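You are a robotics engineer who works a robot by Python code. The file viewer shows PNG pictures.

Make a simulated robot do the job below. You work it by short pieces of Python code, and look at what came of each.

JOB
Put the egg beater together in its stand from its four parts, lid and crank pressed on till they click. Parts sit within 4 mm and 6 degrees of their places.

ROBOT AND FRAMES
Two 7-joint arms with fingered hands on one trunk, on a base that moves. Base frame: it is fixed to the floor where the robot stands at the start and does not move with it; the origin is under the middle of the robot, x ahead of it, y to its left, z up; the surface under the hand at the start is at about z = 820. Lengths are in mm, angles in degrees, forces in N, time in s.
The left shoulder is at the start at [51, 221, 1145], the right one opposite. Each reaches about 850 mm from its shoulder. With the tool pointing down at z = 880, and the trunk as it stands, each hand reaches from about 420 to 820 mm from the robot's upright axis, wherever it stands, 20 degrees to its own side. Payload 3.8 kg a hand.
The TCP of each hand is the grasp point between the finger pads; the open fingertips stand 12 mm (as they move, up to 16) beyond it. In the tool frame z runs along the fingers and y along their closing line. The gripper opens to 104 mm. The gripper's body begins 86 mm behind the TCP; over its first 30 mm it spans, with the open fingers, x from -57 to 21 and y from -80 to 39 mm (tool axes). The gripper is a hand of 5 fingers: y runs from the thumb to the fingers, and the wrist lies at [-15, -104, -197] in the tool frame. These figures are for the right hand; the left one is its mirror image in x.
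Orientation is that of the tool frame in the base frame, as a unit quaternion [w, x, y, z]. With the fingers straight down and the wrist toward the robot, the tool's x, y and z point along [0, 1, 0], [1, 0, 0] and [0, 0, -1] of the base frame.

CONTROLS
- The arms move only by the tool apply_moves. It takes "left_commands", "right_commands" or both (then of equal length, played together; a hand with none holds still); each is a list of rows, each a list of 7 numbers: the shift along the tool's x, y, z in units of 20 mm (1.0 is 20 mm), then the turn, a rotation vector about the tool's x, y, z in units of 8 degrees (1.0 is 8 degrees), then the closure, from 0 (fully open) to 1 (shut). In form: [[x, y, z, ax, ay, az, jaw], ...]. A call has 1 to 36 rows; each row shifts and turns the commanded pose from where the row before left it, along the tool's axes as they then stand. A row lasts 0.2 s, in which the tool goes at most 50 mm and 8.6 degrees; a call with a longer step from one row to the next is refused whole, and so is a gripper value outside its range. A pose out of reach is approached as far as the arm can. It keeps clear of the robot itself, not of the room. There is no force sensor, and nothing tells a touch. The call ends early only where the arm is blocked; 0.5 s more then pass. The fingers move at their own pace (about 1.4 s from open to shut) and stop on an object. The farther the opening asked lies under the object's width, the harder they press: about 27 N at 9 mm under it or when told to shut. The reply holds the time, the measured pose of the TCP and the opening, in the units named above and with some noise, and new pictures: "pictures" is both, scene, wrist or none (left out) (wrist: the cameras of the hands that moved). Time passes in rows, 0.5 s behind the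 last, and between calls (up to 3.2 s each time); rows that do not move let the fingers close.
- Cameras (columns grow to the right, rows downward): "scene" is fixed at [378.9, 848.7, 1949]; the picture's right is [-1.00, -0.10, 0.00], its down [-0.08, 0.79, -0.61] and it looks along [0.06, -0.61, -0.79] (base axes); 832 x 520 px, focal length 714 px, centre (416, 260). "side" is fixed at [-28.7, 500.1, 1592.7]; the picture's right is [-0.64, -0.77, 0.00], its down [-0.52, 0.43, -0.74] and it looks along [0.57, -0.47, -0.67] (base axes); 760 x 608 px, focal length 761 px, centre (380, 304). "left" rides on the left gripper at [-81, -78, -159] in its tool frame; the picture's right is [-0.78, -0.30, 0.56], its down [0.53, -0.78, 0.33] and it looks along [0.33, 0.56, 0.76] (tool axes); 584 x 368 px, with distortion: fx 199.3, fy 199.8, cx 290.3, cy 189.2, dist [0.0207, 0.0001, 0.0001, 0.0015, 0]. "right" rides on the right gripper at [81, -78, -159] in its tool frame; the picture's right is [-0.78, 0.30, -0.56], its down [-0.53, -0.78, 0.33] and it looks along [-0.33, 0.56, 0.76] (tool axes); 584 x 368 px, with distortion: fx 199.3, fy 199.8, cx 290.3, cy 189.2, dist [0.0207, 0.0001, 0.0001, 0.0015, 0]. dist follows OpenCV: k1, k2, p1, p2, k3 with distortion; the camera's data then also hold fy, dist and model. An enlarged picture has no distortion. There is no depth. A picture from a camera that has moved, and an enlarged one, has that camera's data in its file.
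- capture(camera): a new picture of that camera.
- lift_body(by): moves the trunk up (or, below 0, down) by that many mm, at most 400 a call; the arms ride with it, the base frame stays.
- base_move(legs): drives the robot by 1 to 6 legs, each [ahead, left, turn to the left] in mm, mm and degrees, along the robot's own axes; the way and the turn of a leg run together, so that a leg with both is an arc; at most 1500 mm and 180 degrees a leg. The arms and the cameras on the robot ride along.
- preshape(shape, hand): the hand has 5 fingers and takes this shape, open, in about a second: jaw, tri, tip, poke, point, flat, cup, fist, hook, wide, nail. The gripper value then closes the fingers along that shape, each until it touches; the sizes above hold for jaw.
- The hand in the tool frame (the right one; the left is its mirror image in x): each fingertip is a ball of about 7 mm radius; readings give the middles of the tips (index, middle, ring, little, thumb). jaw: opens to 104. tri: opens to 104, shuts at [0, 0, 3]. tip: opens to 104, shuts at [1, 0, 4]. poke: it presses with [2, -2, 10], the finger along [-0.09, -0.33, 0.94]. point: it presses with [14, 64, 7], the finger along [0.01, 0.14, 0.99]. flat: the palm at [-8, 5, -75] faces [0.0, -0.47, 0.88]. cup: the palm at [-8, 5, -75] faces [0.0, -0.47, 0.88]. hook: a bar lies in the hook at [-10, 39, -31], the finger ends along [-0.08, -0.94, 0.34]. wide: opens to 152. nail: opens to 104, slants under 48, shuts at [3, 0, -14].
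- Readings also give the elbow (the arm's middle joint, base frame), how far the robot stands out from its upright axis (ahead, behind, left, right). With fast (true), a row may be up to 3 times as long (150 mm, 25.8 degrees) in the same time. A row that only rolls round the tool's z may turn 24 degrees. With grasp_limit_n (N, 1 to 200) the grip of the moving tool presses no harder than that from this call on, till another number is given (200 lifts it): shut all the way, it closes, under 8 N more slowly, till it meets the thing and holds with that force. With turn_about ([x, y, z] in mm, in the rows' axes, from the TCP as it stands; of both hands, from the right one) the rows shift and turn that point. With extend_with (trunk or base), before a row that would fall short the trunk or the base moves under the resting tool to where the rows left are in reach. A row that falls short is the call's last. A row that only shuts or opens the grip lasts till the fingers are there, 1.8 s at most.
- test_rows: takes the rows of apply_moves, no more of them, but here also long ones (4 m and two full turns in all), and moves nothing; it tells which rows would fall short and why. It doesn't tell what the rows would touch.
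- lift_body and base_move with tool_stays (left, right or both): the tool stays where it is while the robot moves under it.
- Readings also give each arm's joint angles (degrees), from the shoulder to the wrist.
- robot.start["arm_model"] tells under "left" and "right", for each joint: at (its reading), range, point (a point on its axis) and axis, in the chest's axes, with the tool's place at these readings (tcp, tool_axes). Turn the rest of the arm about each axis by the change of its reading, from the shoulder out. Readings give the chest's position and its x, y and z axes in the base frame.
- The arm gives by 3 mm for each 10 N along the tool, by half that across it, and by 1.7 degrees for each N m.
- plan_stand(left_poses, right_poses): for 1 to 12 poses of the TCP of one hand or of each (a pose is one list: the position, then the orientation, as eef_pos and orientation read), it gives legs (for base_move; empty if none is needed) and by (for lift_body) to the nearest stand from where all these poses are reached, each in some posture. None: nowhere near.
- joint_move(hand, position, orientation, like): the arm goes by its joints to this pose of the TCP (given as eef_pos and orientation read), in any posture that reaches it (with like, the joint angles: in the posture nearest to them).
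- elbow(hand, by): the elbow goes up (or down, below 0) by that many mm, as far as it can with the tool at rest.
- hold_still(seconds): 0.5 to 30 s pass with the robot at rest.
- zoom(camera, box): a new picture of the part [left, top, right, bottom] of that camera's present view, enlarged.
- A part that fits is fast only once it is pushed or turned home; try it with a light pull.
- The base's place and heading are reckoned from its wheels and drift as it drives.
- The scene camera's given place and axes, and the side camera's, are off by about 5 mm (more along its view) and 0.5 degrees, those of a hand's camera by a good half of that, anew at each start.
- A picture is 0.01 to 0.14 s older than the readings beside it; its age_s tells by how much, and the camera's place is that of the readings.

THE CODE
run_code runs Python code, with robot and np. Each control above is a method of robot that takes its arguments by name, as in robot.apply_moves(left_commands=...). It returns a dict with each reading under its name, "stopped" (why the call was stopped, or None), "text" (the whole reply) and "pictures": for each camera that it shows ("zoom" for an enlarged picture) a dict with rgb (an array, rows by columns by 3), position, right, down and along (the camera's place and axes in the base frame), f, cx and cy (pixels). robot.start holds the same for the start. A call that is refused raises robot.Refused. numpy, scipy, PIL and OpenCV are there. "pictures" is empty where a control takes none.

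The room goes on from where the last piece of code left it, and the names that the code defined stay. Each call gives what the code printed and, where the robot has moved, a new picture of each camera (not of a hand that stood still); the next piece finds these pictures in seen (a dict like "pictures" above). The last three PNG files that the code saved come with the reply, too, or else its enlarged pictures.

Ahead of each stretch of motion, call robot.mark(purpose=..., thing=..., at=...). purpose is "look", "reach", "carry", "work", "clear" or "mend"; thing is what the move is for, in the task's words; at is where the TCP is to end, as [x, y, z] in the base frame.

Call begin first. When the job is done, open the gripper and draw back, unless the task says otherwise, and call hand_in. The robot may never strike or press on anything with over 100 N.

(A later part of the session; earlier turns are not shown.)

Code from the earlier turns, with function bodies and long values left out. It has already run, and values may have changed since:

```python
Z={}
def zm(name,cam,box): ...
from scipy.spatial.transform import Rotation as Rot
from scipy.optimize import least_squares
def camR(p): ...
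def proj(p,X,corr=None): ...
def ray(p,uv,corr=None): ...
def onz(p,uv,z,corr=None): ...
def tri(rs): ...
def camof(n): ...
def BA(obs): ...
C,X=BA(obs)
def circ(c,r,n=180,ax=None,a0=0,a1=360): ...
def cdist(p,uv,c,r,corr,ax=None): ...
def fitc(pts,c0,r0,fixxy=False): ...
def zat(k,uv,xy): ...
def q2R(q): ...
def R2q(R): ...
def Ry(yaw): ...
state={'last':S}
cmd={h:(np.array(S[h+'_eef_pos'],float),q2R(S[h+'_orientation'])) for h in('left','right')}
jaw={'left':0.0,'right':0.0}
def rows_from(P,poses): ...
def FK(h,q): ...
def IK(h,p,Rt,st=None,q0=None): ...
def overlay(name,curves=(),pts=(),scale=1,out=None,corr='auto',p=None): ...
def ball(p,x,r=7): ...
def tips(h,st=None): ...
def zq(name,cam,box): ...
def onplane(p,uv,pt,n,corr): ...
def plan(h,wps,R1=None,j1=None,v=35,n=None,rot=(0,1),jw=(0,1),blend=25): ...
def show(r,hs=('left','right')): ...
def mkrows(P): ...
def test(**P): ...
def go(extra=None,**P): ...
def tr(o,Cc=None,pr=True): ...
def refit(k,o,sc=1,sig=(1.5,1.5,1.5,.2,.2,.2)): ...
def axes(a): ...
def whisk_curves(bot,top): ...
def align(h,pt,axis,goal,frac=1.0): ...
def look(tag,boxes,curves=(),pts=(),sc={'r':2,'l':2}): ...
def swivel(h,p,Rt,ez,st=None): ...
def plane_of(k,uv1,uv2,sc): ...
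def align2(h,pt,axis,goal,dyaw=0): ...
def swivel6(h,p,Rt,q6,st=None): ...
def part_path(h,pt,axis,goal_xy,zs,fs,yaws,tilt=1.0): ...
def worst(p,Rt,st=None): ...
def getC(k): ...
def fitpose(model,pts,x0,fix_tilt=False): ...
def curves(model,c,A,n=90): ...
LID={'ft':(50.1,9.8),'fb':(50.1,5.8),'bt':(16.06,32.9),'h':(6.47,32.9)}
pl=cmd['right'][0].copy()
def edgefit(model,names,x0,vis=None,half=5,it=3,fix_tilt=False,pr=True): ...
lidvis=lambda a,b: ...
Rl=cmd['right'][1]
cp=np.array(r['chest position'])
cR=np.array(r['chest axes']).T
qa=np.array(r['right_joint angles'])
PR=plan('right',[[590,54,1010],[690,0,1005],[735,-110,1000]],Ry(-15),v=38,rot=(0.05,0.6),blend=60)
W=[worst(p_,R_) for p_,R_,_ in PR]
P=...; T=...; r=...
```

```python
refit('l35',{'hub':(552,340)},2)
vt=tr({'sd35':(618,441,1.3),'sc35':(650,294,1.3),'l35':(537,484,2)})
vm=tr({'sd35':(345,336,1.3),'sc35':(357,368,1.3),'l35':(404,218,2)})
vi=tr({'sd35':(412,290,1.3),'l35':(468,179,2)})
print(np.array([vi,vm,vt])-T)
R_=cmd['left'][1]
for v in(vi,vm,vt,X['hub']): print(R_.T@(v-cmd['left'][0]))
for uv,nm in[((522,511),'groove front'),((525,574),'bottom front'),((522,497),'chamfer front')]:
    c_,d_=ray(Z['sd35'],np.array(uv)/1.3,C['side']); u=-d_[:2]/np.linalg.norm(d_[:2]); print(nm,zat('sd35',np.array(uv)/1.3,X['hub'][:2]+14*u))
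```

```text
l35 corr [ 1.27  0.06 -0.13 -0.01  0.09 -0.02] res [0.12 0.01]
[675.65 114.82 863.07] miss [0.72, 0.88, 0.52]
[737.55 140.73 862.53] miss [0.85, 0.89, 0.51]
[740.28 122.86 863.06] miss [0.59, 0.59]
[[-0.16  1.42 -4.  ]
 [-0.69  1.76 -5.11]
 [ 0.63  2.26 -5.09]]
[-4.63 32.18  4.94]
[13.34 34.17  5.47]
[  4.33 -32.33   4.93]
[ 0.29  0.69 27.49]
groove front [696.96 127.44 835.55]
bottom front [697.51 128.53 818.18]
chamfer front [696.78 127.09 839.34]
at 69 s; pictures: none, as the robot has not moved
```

```python
robot.mark(purpose='reach',thing='crank',at=[707.9,114.9,836.5])
P=plan('left',[[707.9,114.9,854],[707.9,114.9,836.5]],j1=0.6,v=12,blend=6)
P+=[(P[-1][0],P[-1][1],1.0)]*2
if test(left=P):
    r=go(left=P,extra=dict(grasp_limit_n=18))
    zq('l36','left',[240,160,390,310]); zq('sd36','side',[200,255,310,365]); zq('sc36','scene',[225,260,335,345])
    for k in('l36','sd36','sc36'): overlay(k,[circ([708.6,119.4,839.5],14,60)],[X['hub'],X['knob']],scale=2 if k=='l36' else 1.3)
```

```text
TEST every row is in reach
t 72.3 stopped None
left [706.7 116.7 838. ] err [-1.2  1.8  1.5] rot err [-0.09  0.07 -0.05] gap 18.4 
  tips [[-9.7, 14.7, 4.2], [9.1, 17.8, 4.6], [24.1, -7.0, -62.2], [36.2, -7.1, -68.2], [0.8, -18.1, 3.2]] 
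  q [71.5, 14.0, -58.8, 56.8, 26.6, -70.3, 53.2] elbow [316.6, 268.2, 1028.8]
base [2.1, -2.5, -0.3] chest [10.9, 0.2, 1151.4]
at 72 s; pictures: scene, left, side, l36_o.png, sd36_o.png, sc36_o.png
```

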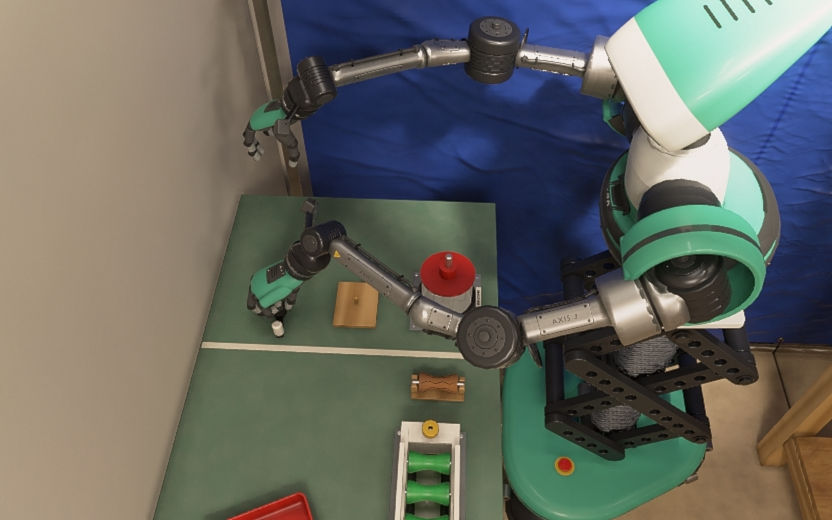

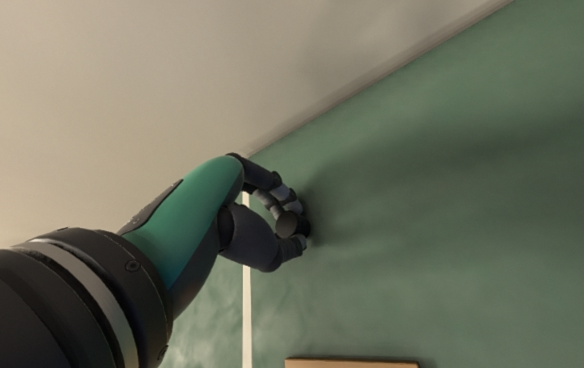

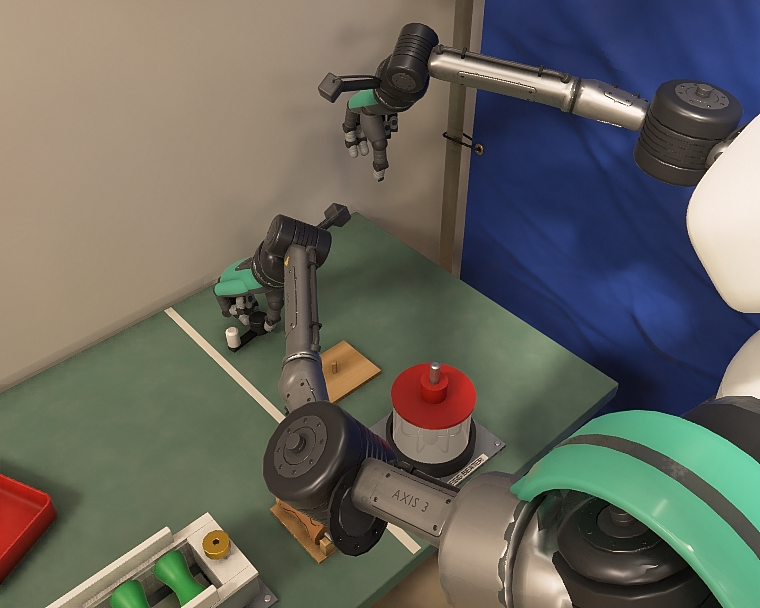

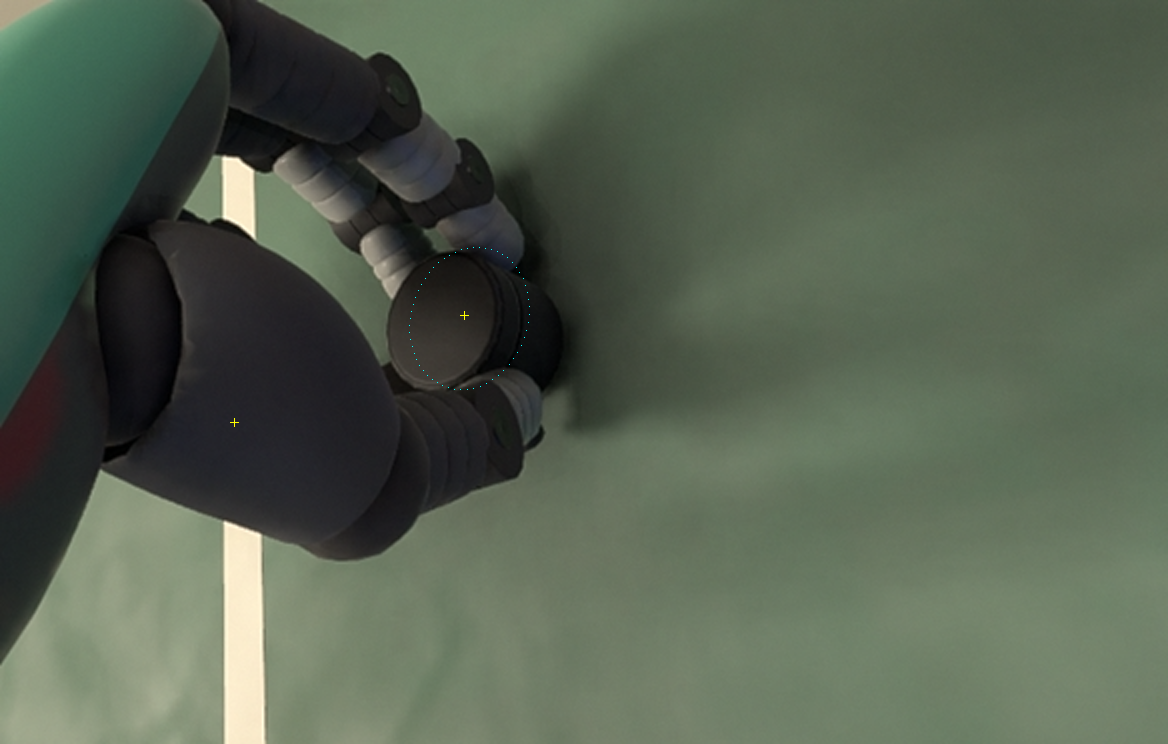

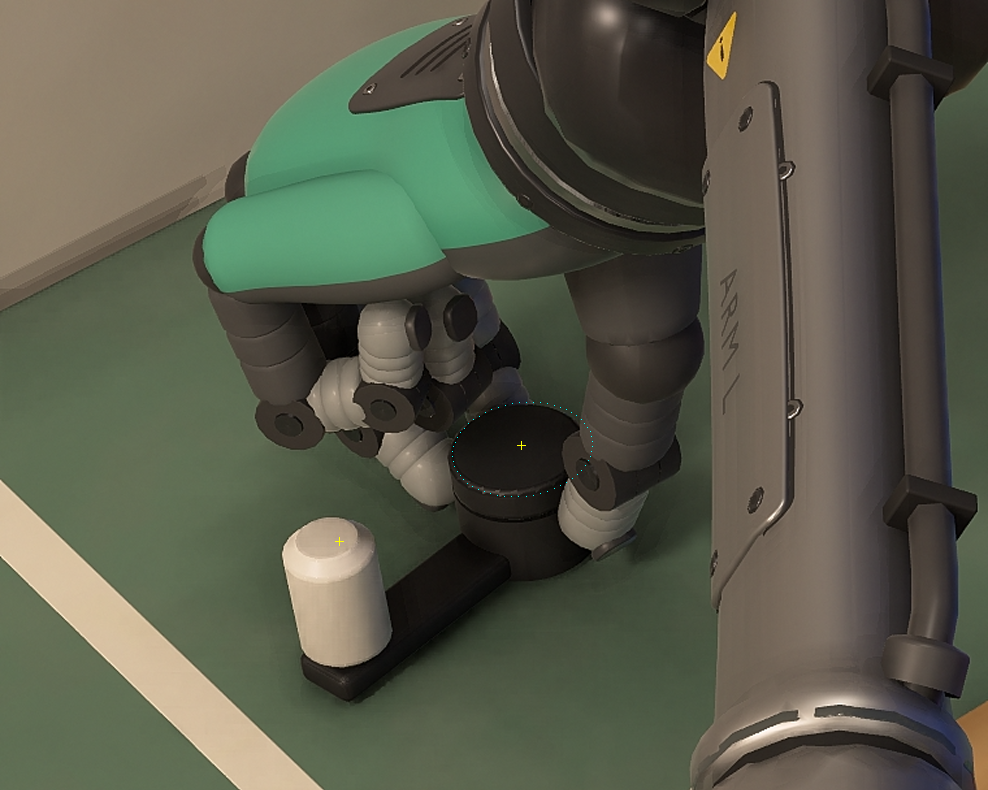

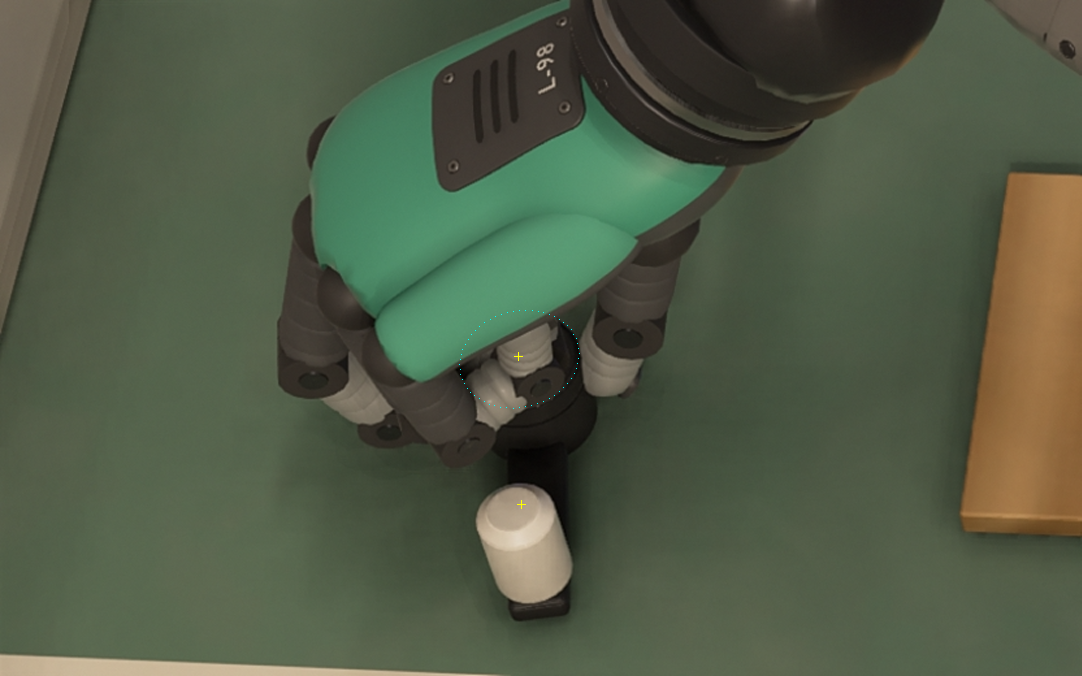

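```python
g=np.array([393.3,70.8,0])-Rot.from_euler('z',-45,degrees=True).apply([1.7,5.3,0]); print(g)
robot.mark(purpose='carry',thing='crank onto the shaft',at=[float(g[0]),float(g[1]),970])
P=plan('left',[[707,115,905],[540,88,1003],[g[0],g[1],1003],[g[0],g[1],993]],Ry(-45),v=32,rot=(0.12,0.93),blend=40)
print(len(P))
if test(left=P):
    r=go(left=P)
    look('37',{'l':('left',[240,160,390,310]),'sd':('side',[370,305,500,430]),'sc':('scene',[405,215,495,290])},[],[X['top']])
```

```text
[388.35  68.25   0.  ]
17
TEST every row is in reach
t 76.2 stopped None
left [387.2  70.3 995.6] err [-1.15  2.05  2.6 ] rot err [0.   0.   0.03] gap 19.5 
  tips [[-9.1, 14.6, 3.6], [9.1, 17.8, 4.6], [25.1, -4.2, -66.1], [37.6, -4.9, -70.1], [0.1, -16.9, 3.2]] 
  q [61.7, 49.4, -43.3, 136.9, 67.4, -85.7, 27.9] elbow [222.9, 431.6, 1040.3]
base [2.1, -2.5, -0.3] chest [10.9, 0.3, 1151.4]
at 76 s; pictures: scene, left, side, l37_o.png, sd37_o.png, sc37_o.png
```

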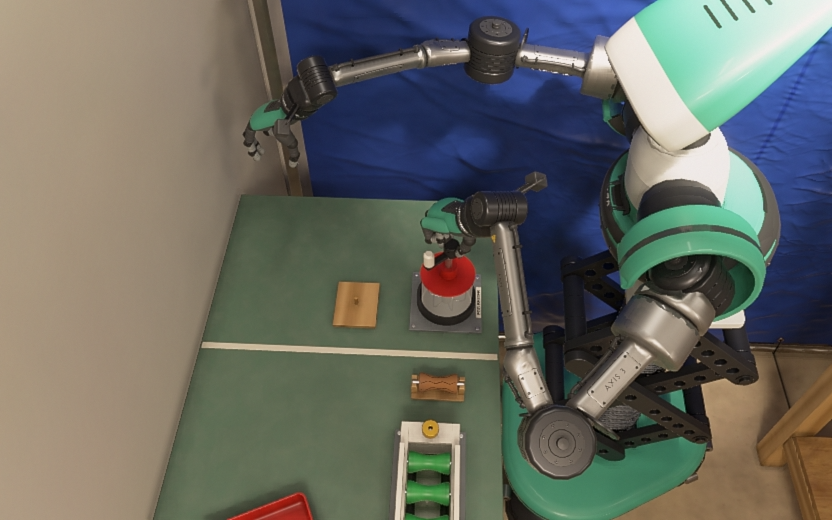

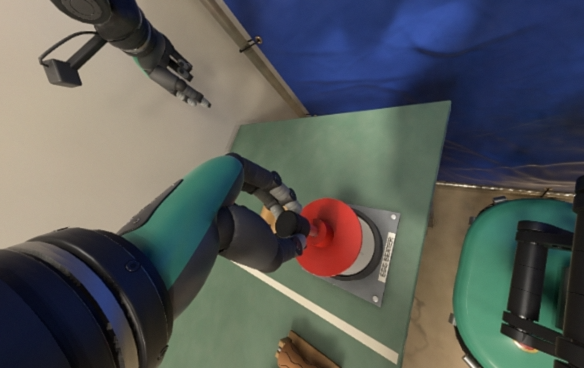

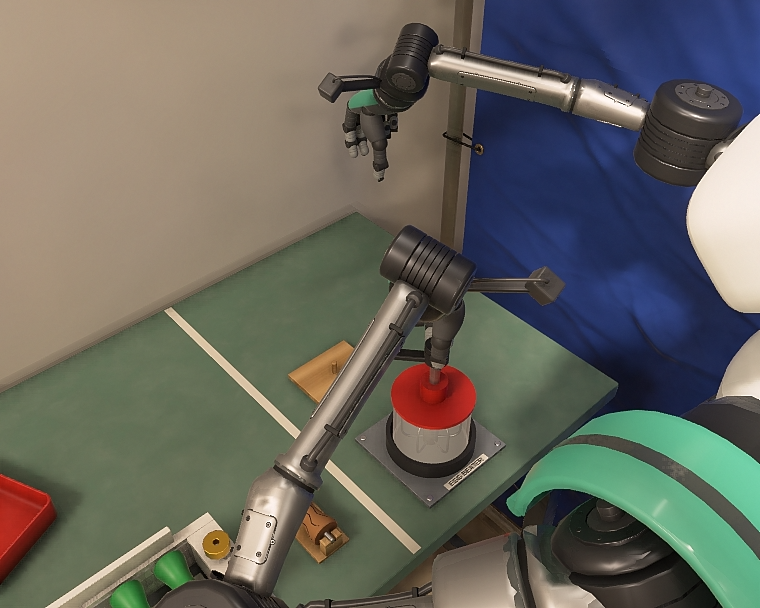

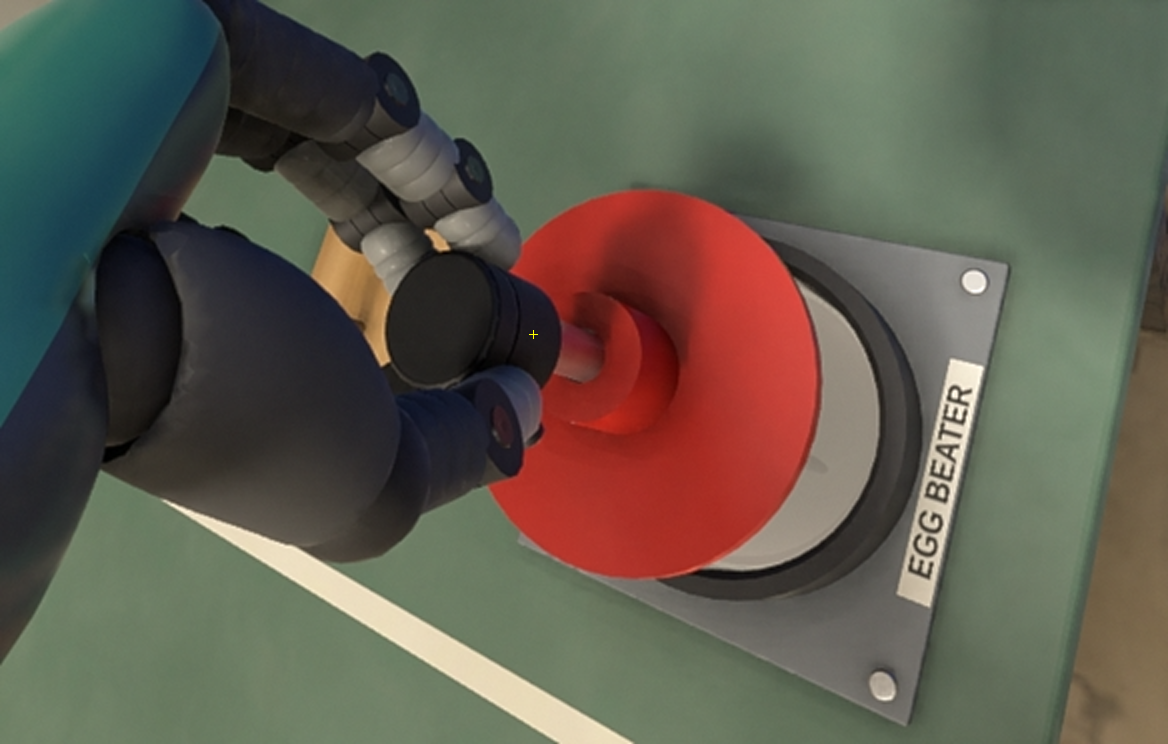

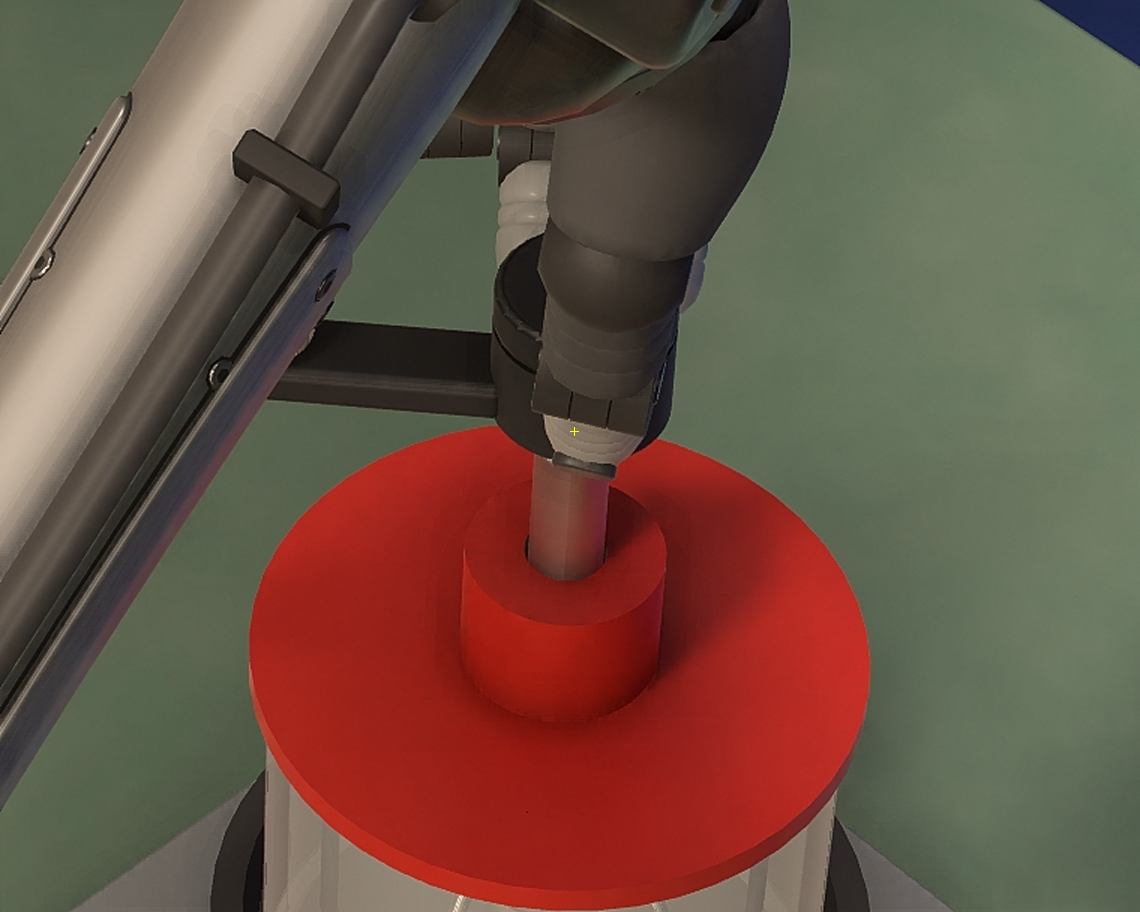

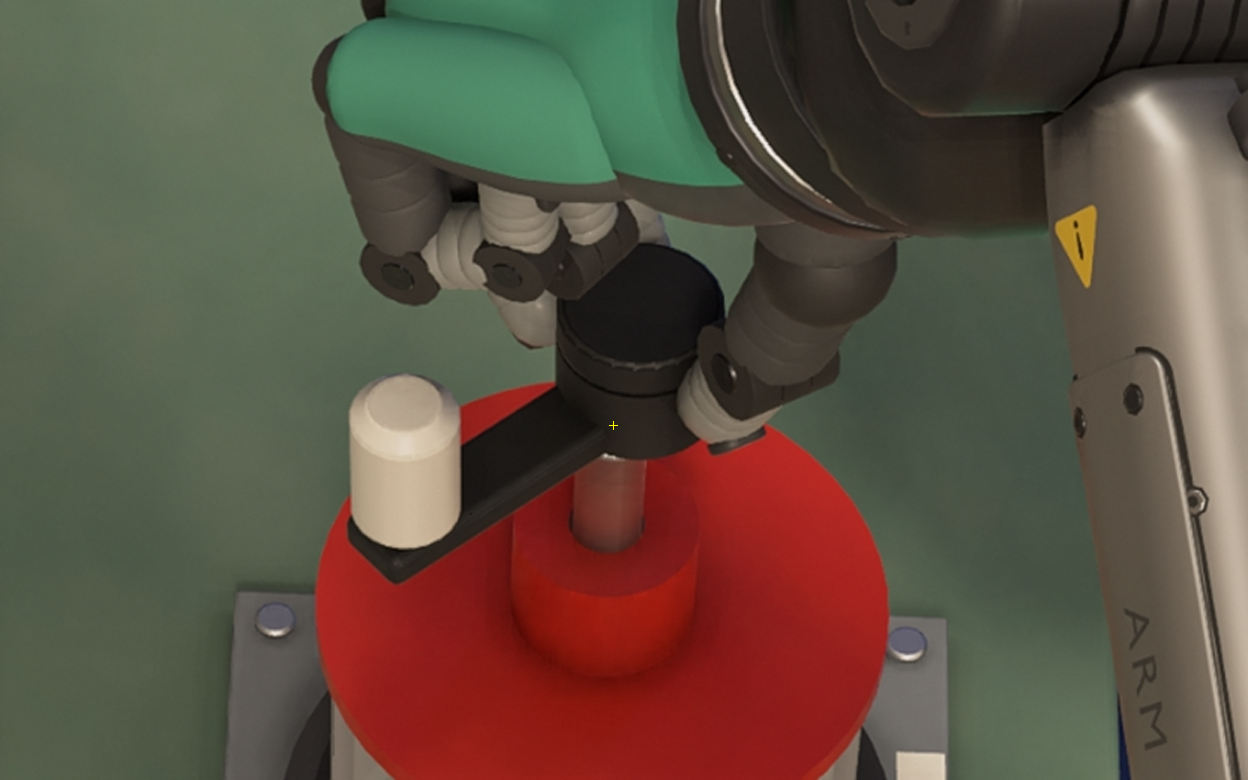

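```python
def crank_circles(v,m):
    c=v[:3]; A=axes(np.array([np.tan(np.radians(v[3])),np.tan(np.radians(v[4])),1]))
    kx=A@np.array([np.cos(np.radians(v[5])),np.sin(np.radians(v[5])),0])*m[0]; a=A[:,2]
    return A,{'b':(c,m[1]),'g':(c+a*m[2],m[1]),'t':(c+a*m[3],m[1]),'kc':(c+kx+a*m[4],m[6]),'kb':(c+kx+a*m[5],m[6]),'kt':(c+kx+a*m[7],m[8])}
def crank_res(v,m,pts):
    A,cs=crank_circles(v,m)
    return np.concatenate([cdist(Z[k],np.array(u,float)/sc,cs[nm][0],cs[nm][1],getC(k),A) for (k,sc),d in pts.items() for nm,u in d.items()])
def numls(f,x0,**kw):
    n=len(x0); return least_squares(f,np.array(x0,float),loss='soft_l1',jac=lambda v:np.stack([(f(v+e*0.05)-f(v-e*0.05))/0.1 for e in np.eye(n)],1),**kw)
cal={('sd35',1.3):{'b':[(525,574),(600,522),(580,556),(550,570)],'g':[(522,515),(570,500),(480,505)],'t':[(451,452),(525,399),(580,420),(522,497)],'kc':[(294,555),(388,548),(341,586)],'kb':[(355,667),(308,640),(401,628)],'kt':[(307,544),(370,537),(338,518),(340,562)]},
('sc35',1.3):{'b':[(591,405),(480,435),(570,444)],'g':[(530,422),(575,395)],'t':[(580,355),(545,312),(520,407)],'kc':[(484,516),(562,508),(522,542)],'kb':[(536,597),(576,560),(497,572)],'kt':[(496,505),(547,501),(520,524)]},
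('l35',2):{'b':[(654,355),(605,418),(640,315)],'t':[(498,345),(558,278),(520,392)]},
('l6',1.5):{}}
s=numls(lambda x:np.r_[crank_res(np.r_[x[:3],0,0,x[3]],x[4:],cal),(x[2]-819.5)*0.5],[708.6,119.4,819.5,105,50,14,16,20,30,6,9,34,6])
print(s.x,np.sqrt(np.mean(s.fun**2))); CM=s.x[4:]
lid0=np.array([393.25,70.6,904.95])
lp={'ft':[(648,189),(560,212),(750,228),(490,490),(560,560)],'fb':[(821,380),(640,579),(780,510)],'bt':[(642,352),(595,292),(575,425)]}
def f(v): return np.r_[np.concatenate([cdist(Z['l37'],np.array(u,float)/2,lid0+[0,0,LID[n][1]],LID[n][0],v) for n,u in lp.items()]),np.concatenate([proj(Z['l37'],X[n],v)[0]-np.array(uv)/2 for n,uv in{'sD':(974,281),'sC':(883,686)}.items()]),(v-C['left'])/np.array([2,2,2,.3,.3,.3])]
s=numls(f,C['left']); C['l37']=s.x; print(s.x-C['left'],s.fun)
pts={('sc37',1.5):{'b':[(640,459),(690,446),(612,455)],'g':[(640,397),(580,375),(680,390)],'t':[(557,312),(645,243),(724,305),(700,262),(640,371)],'kc':[(349,418),(460,418),(405,462)],'kb':[(406,548),(352,505),(461,505)],'kt':[(366,402),(441,402),(404,431)]},
('sd37',1.5):{'b':[(497,420),(520,447),(672,400),(655,440)],'t':[(494,295),(520,250),(530,338)],'g':[(530,369)]},
('l37',2):{'b':[(561,335),(545,292),(548,380)],'g':[(519,320),(505,275),(512,355)],'t':[(386,330),(450,250),(430,389),(405,278)]}}
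s=numls(lambda v:crank_res(v,CM,pts),[390,71,977,0,0,45]); cv=s.x; print(cv,np.sqrt(np.mean(s.fun**2)),np.sqrt(np.diag(np.linalg.inv(s.jac.T@s.jac)))*.7)
CA,cs=crank_circles(cv,CM)
for k in('l37','sd37','sc37'): overlay(k,[circ(c_,r_,70,CA) for c_,r_ in cs.values()]+curves(LID,lid0,np.eye(3),120),[X['top'],cv[:3]],scale=2 if k=='l37' else 1.5,corr=getC(k))
```

```text
[708.53 119.64 818.22 105.03  50.36  14.04  16.18  21.56  31.92   9.59   9.04  35.52   6.01] 0.9757507356895386
[ 1.81 -0.65 -1.81  0.03  0.05 -0.07] [ 0.09  0.57 -0.27 -0.44 -0.37 -0.81 -0.4   0.31 -0.14  0.06  0.68 -0.11 -0.7  -0.27  0.01  0.9  -0.33 -0.91  0.08  0.18 -0.24]
[389.05  74.08 978.57   1.85  -2.08  44.18] 0.8849788090194762 [0.15 0.15 0.19 0.32 0.32 0.24]
at 76 s; pictures: l37_o.png, sd37_o.png, sc37_o.png
```

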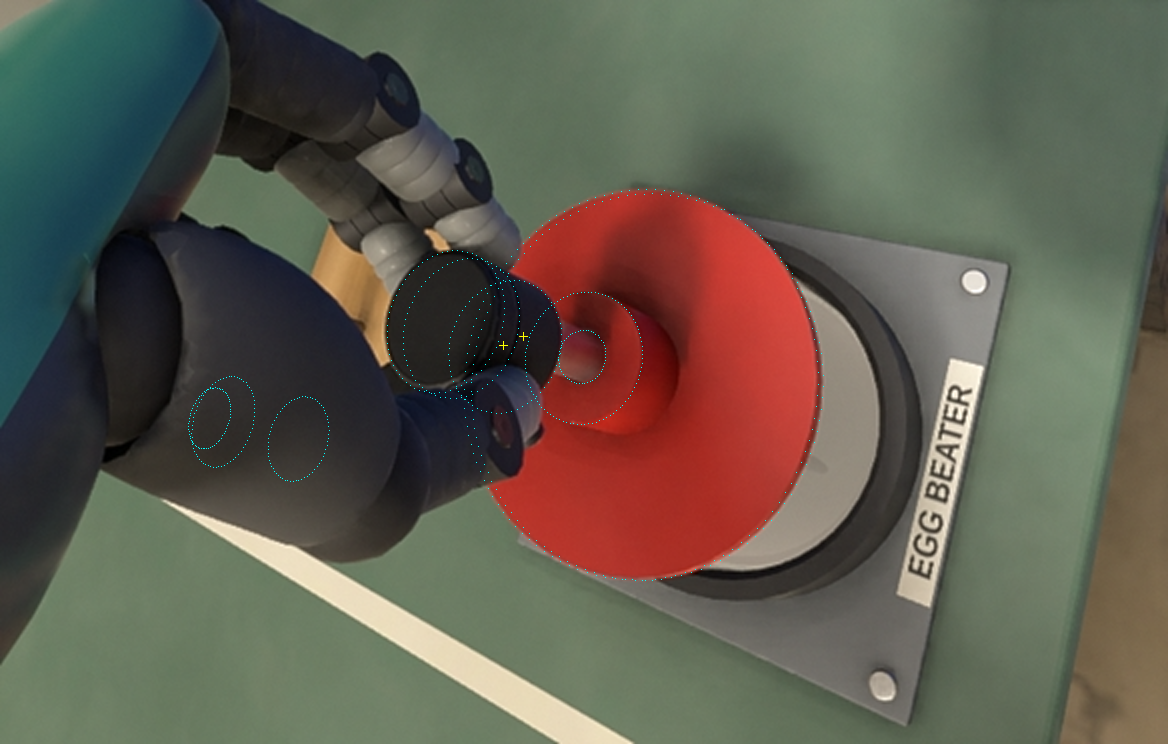

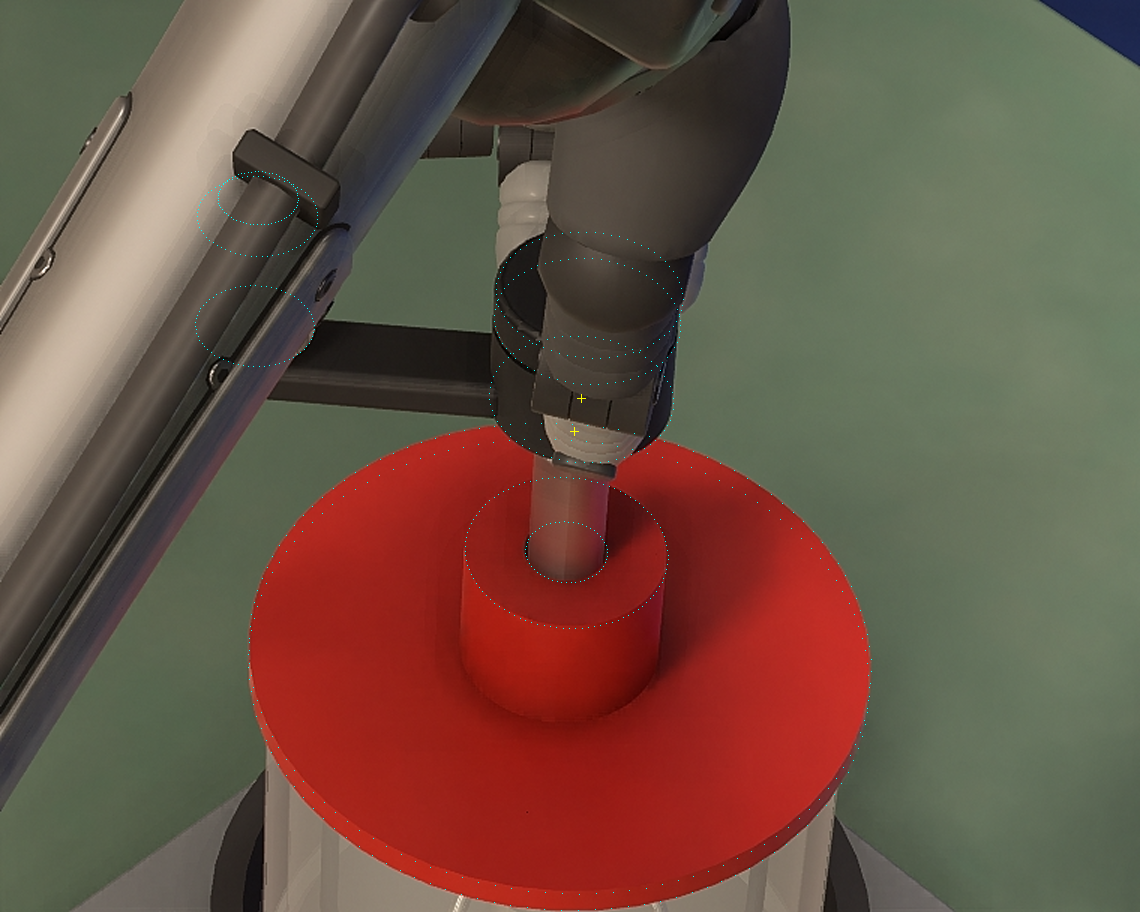

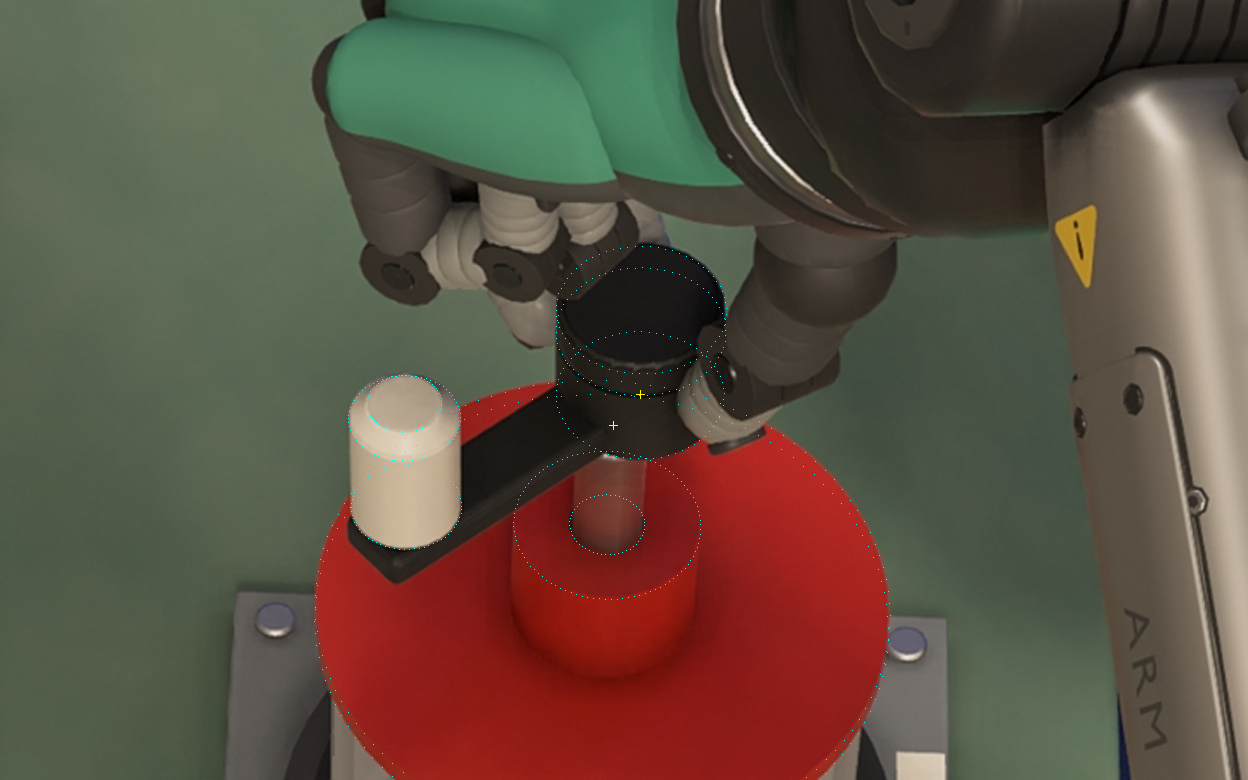

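```python
robot.mark(purpose='carry',thing='crank onto the shaft',at=[392,66,968])
P=part_path('left',cv[:3],CA[:,2],[393.3,70.8],[976,972,968],[.55,1,1],[0]*3)
if test(left=P):
    r=go(left=P)
    v_=np.array([393.3,70.8,968,0,0,44.2]); A_,cs=crank_circles(v_,CM)
    look('38',{'l':('left',[240,160,390,310]),'sd':('side',[370,305,500,430]),'sc':('scene',[405,215,495,290])},[circ(c_,r_,70,A_) for c_,r_ in cs.values()]+[circ(lid0+[0,0,32.9],16.06,60)],[])
```

```text
TEST every row is in reach
t 77.3 stopped None
left [389.1  68.3 986. ] err [-3.04  2.8   3.4 ] rot err [-0.31  0.12  0.17] gap 18.9 
  tips [[-9.1, 14.6, 3.6], [9.2, 16.9, 3.1], [25.1, -4.2, -66.1], [37.6, -4.9, -70.1], [0.1, -18.2, 2.5]] 
  q [58.2, 51.3, -43.0, 138.0, 64.7, -81.0, 27.3] elbow [216.3, 438.7, 1035.6]
base [2.1, -2.5, -0.3] chest [10.8, 0.2, 1151.4]
at 77 s; pictures: scene, left, side, l38_o.png, sd38_o.png, sc38_o.png
```

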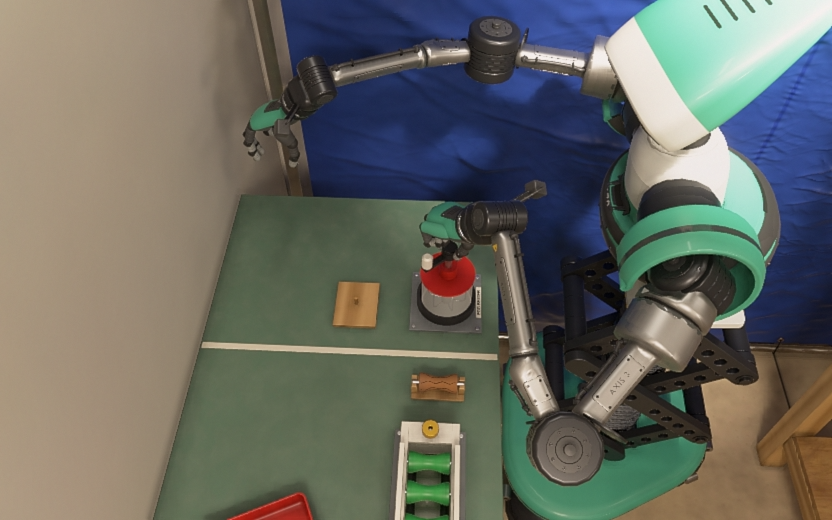

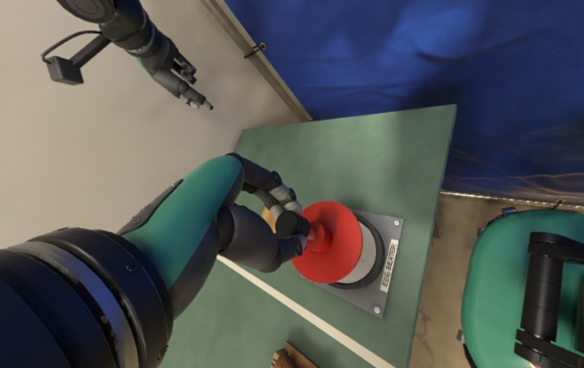

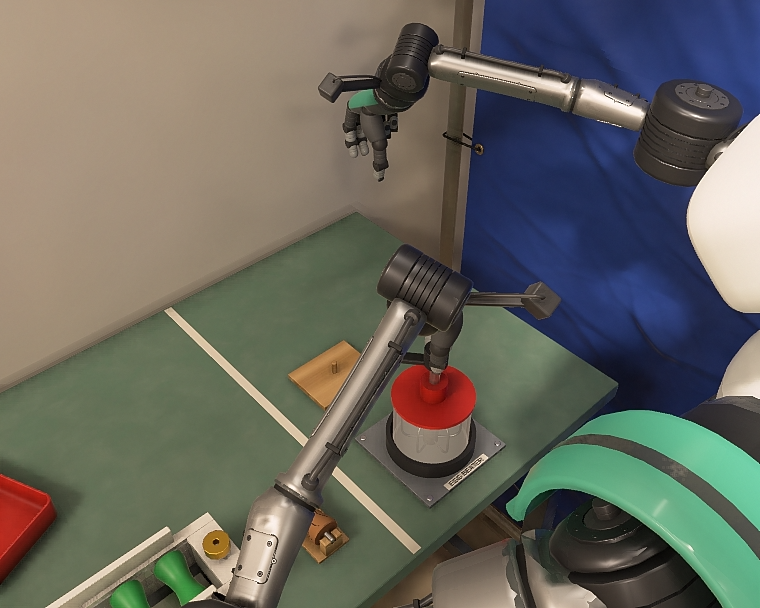

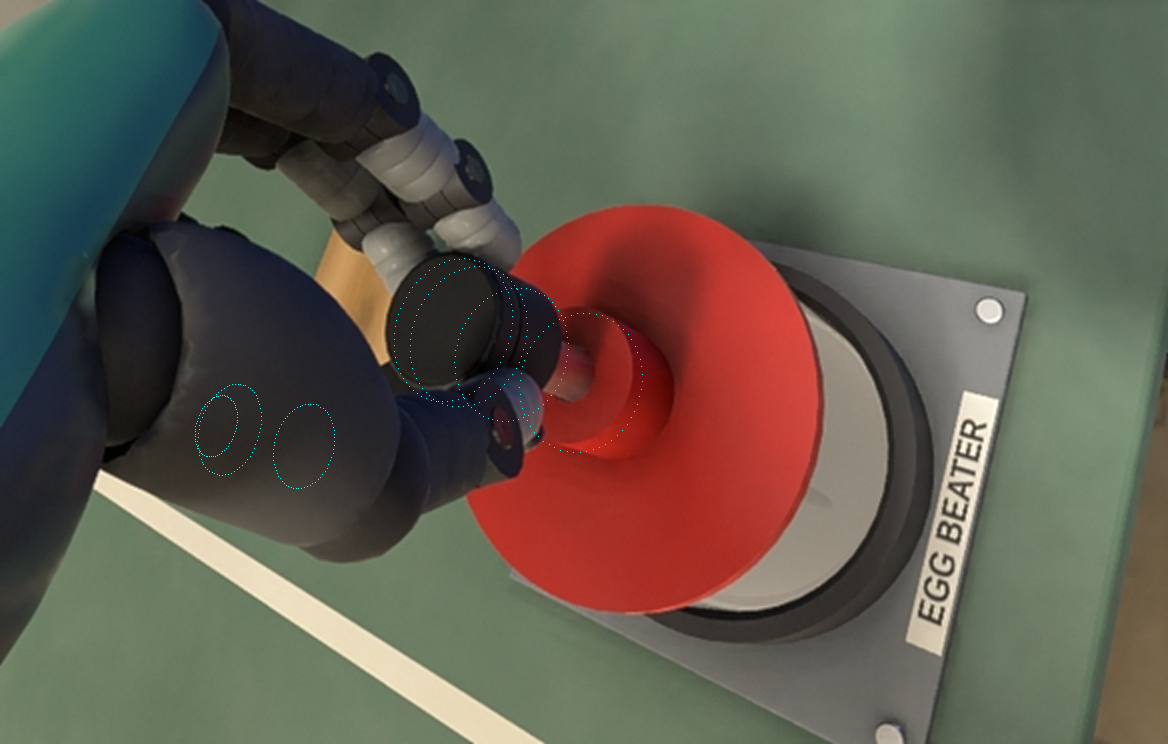

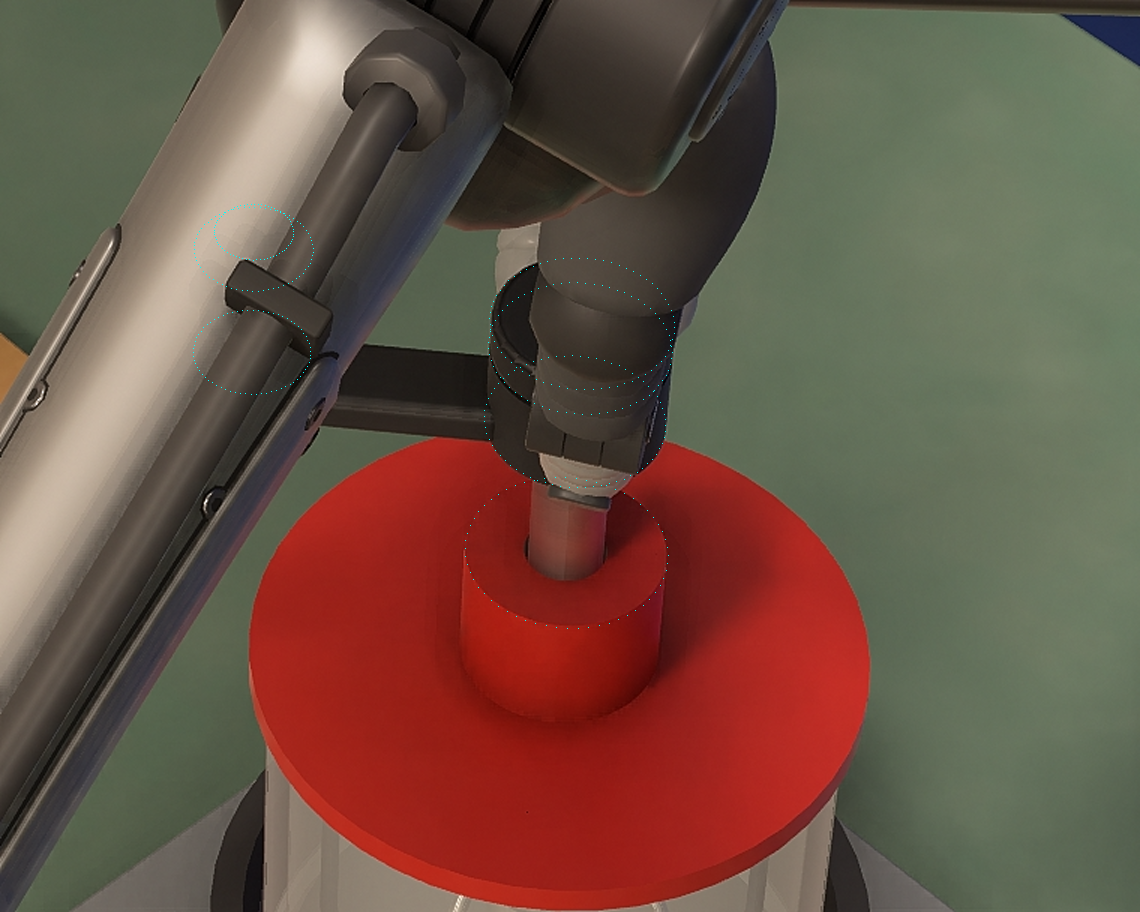

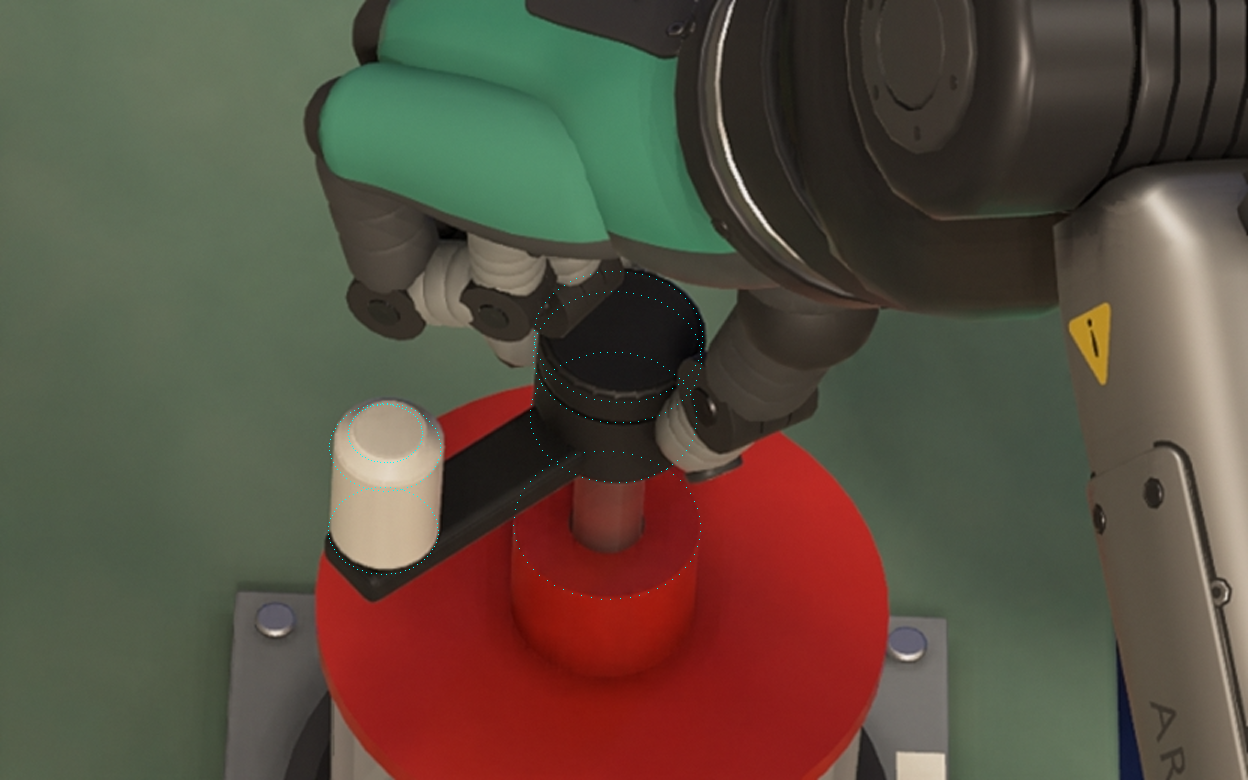

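```python
robot.mark(purpose='work',thing='press the crank onto the shaft till it clicks',at=[392,66,964])
pc=cmd['left'][0]+[0.3,0,0]; Rc=cmd['left'][1]; e0=np.array(r['left_eef_pos'])-cmd['left'][0]
P=[(pc-[0,0,d],Rc,1.0) for d in(2.5,6,10,14,17.5,20.5,23,25.5,25.5)]
r=go(left=P,extra=dict(grasp_limit_n=22)); print('dev',np.array(r['left_eef_pos'])-cmd['left'][0]-e0)
v_=np.array([393.3,70.8,949.8,0,0,44.2]); A_,cs=crank_circles(v_,CM)
look('39',{'l':('left',[240,160,390,310]),'sd':('side',[370,305,500,430]),'sc':('scene',[405,215,495,290])},[circ(c_,r_,70,A_) for c_,r_ in cs.values()],[])
```

```text
t 79.1 stopped None
left [389.7  66.6 965.8] err [-2.74  1.1   8.7 ] rot err [-0.47 -0.08  0.07] gap 18.5 
  tips [[-8.1, 15.6, 4.9], [10.4, 16.9, 2.8], [25.1, -4.2, -66.1], [37.6, -4.9, -70.1], [-0.2, -16.5, 2.8]] 
  q [55.2, 52.3, -44.4, 138.3, 61.3, -78.0, 26.6] elbow [207.2, 442.7, 1028.2]
base [2.1, -2.5, -0.3] chest [11.2, 1.0, 1150.8]
dev [ 0.3 -1.7  5.3]
at 79 s; pictures: scene, left, side, l39_o.png, sd39_o.png, sc39_o.png
```

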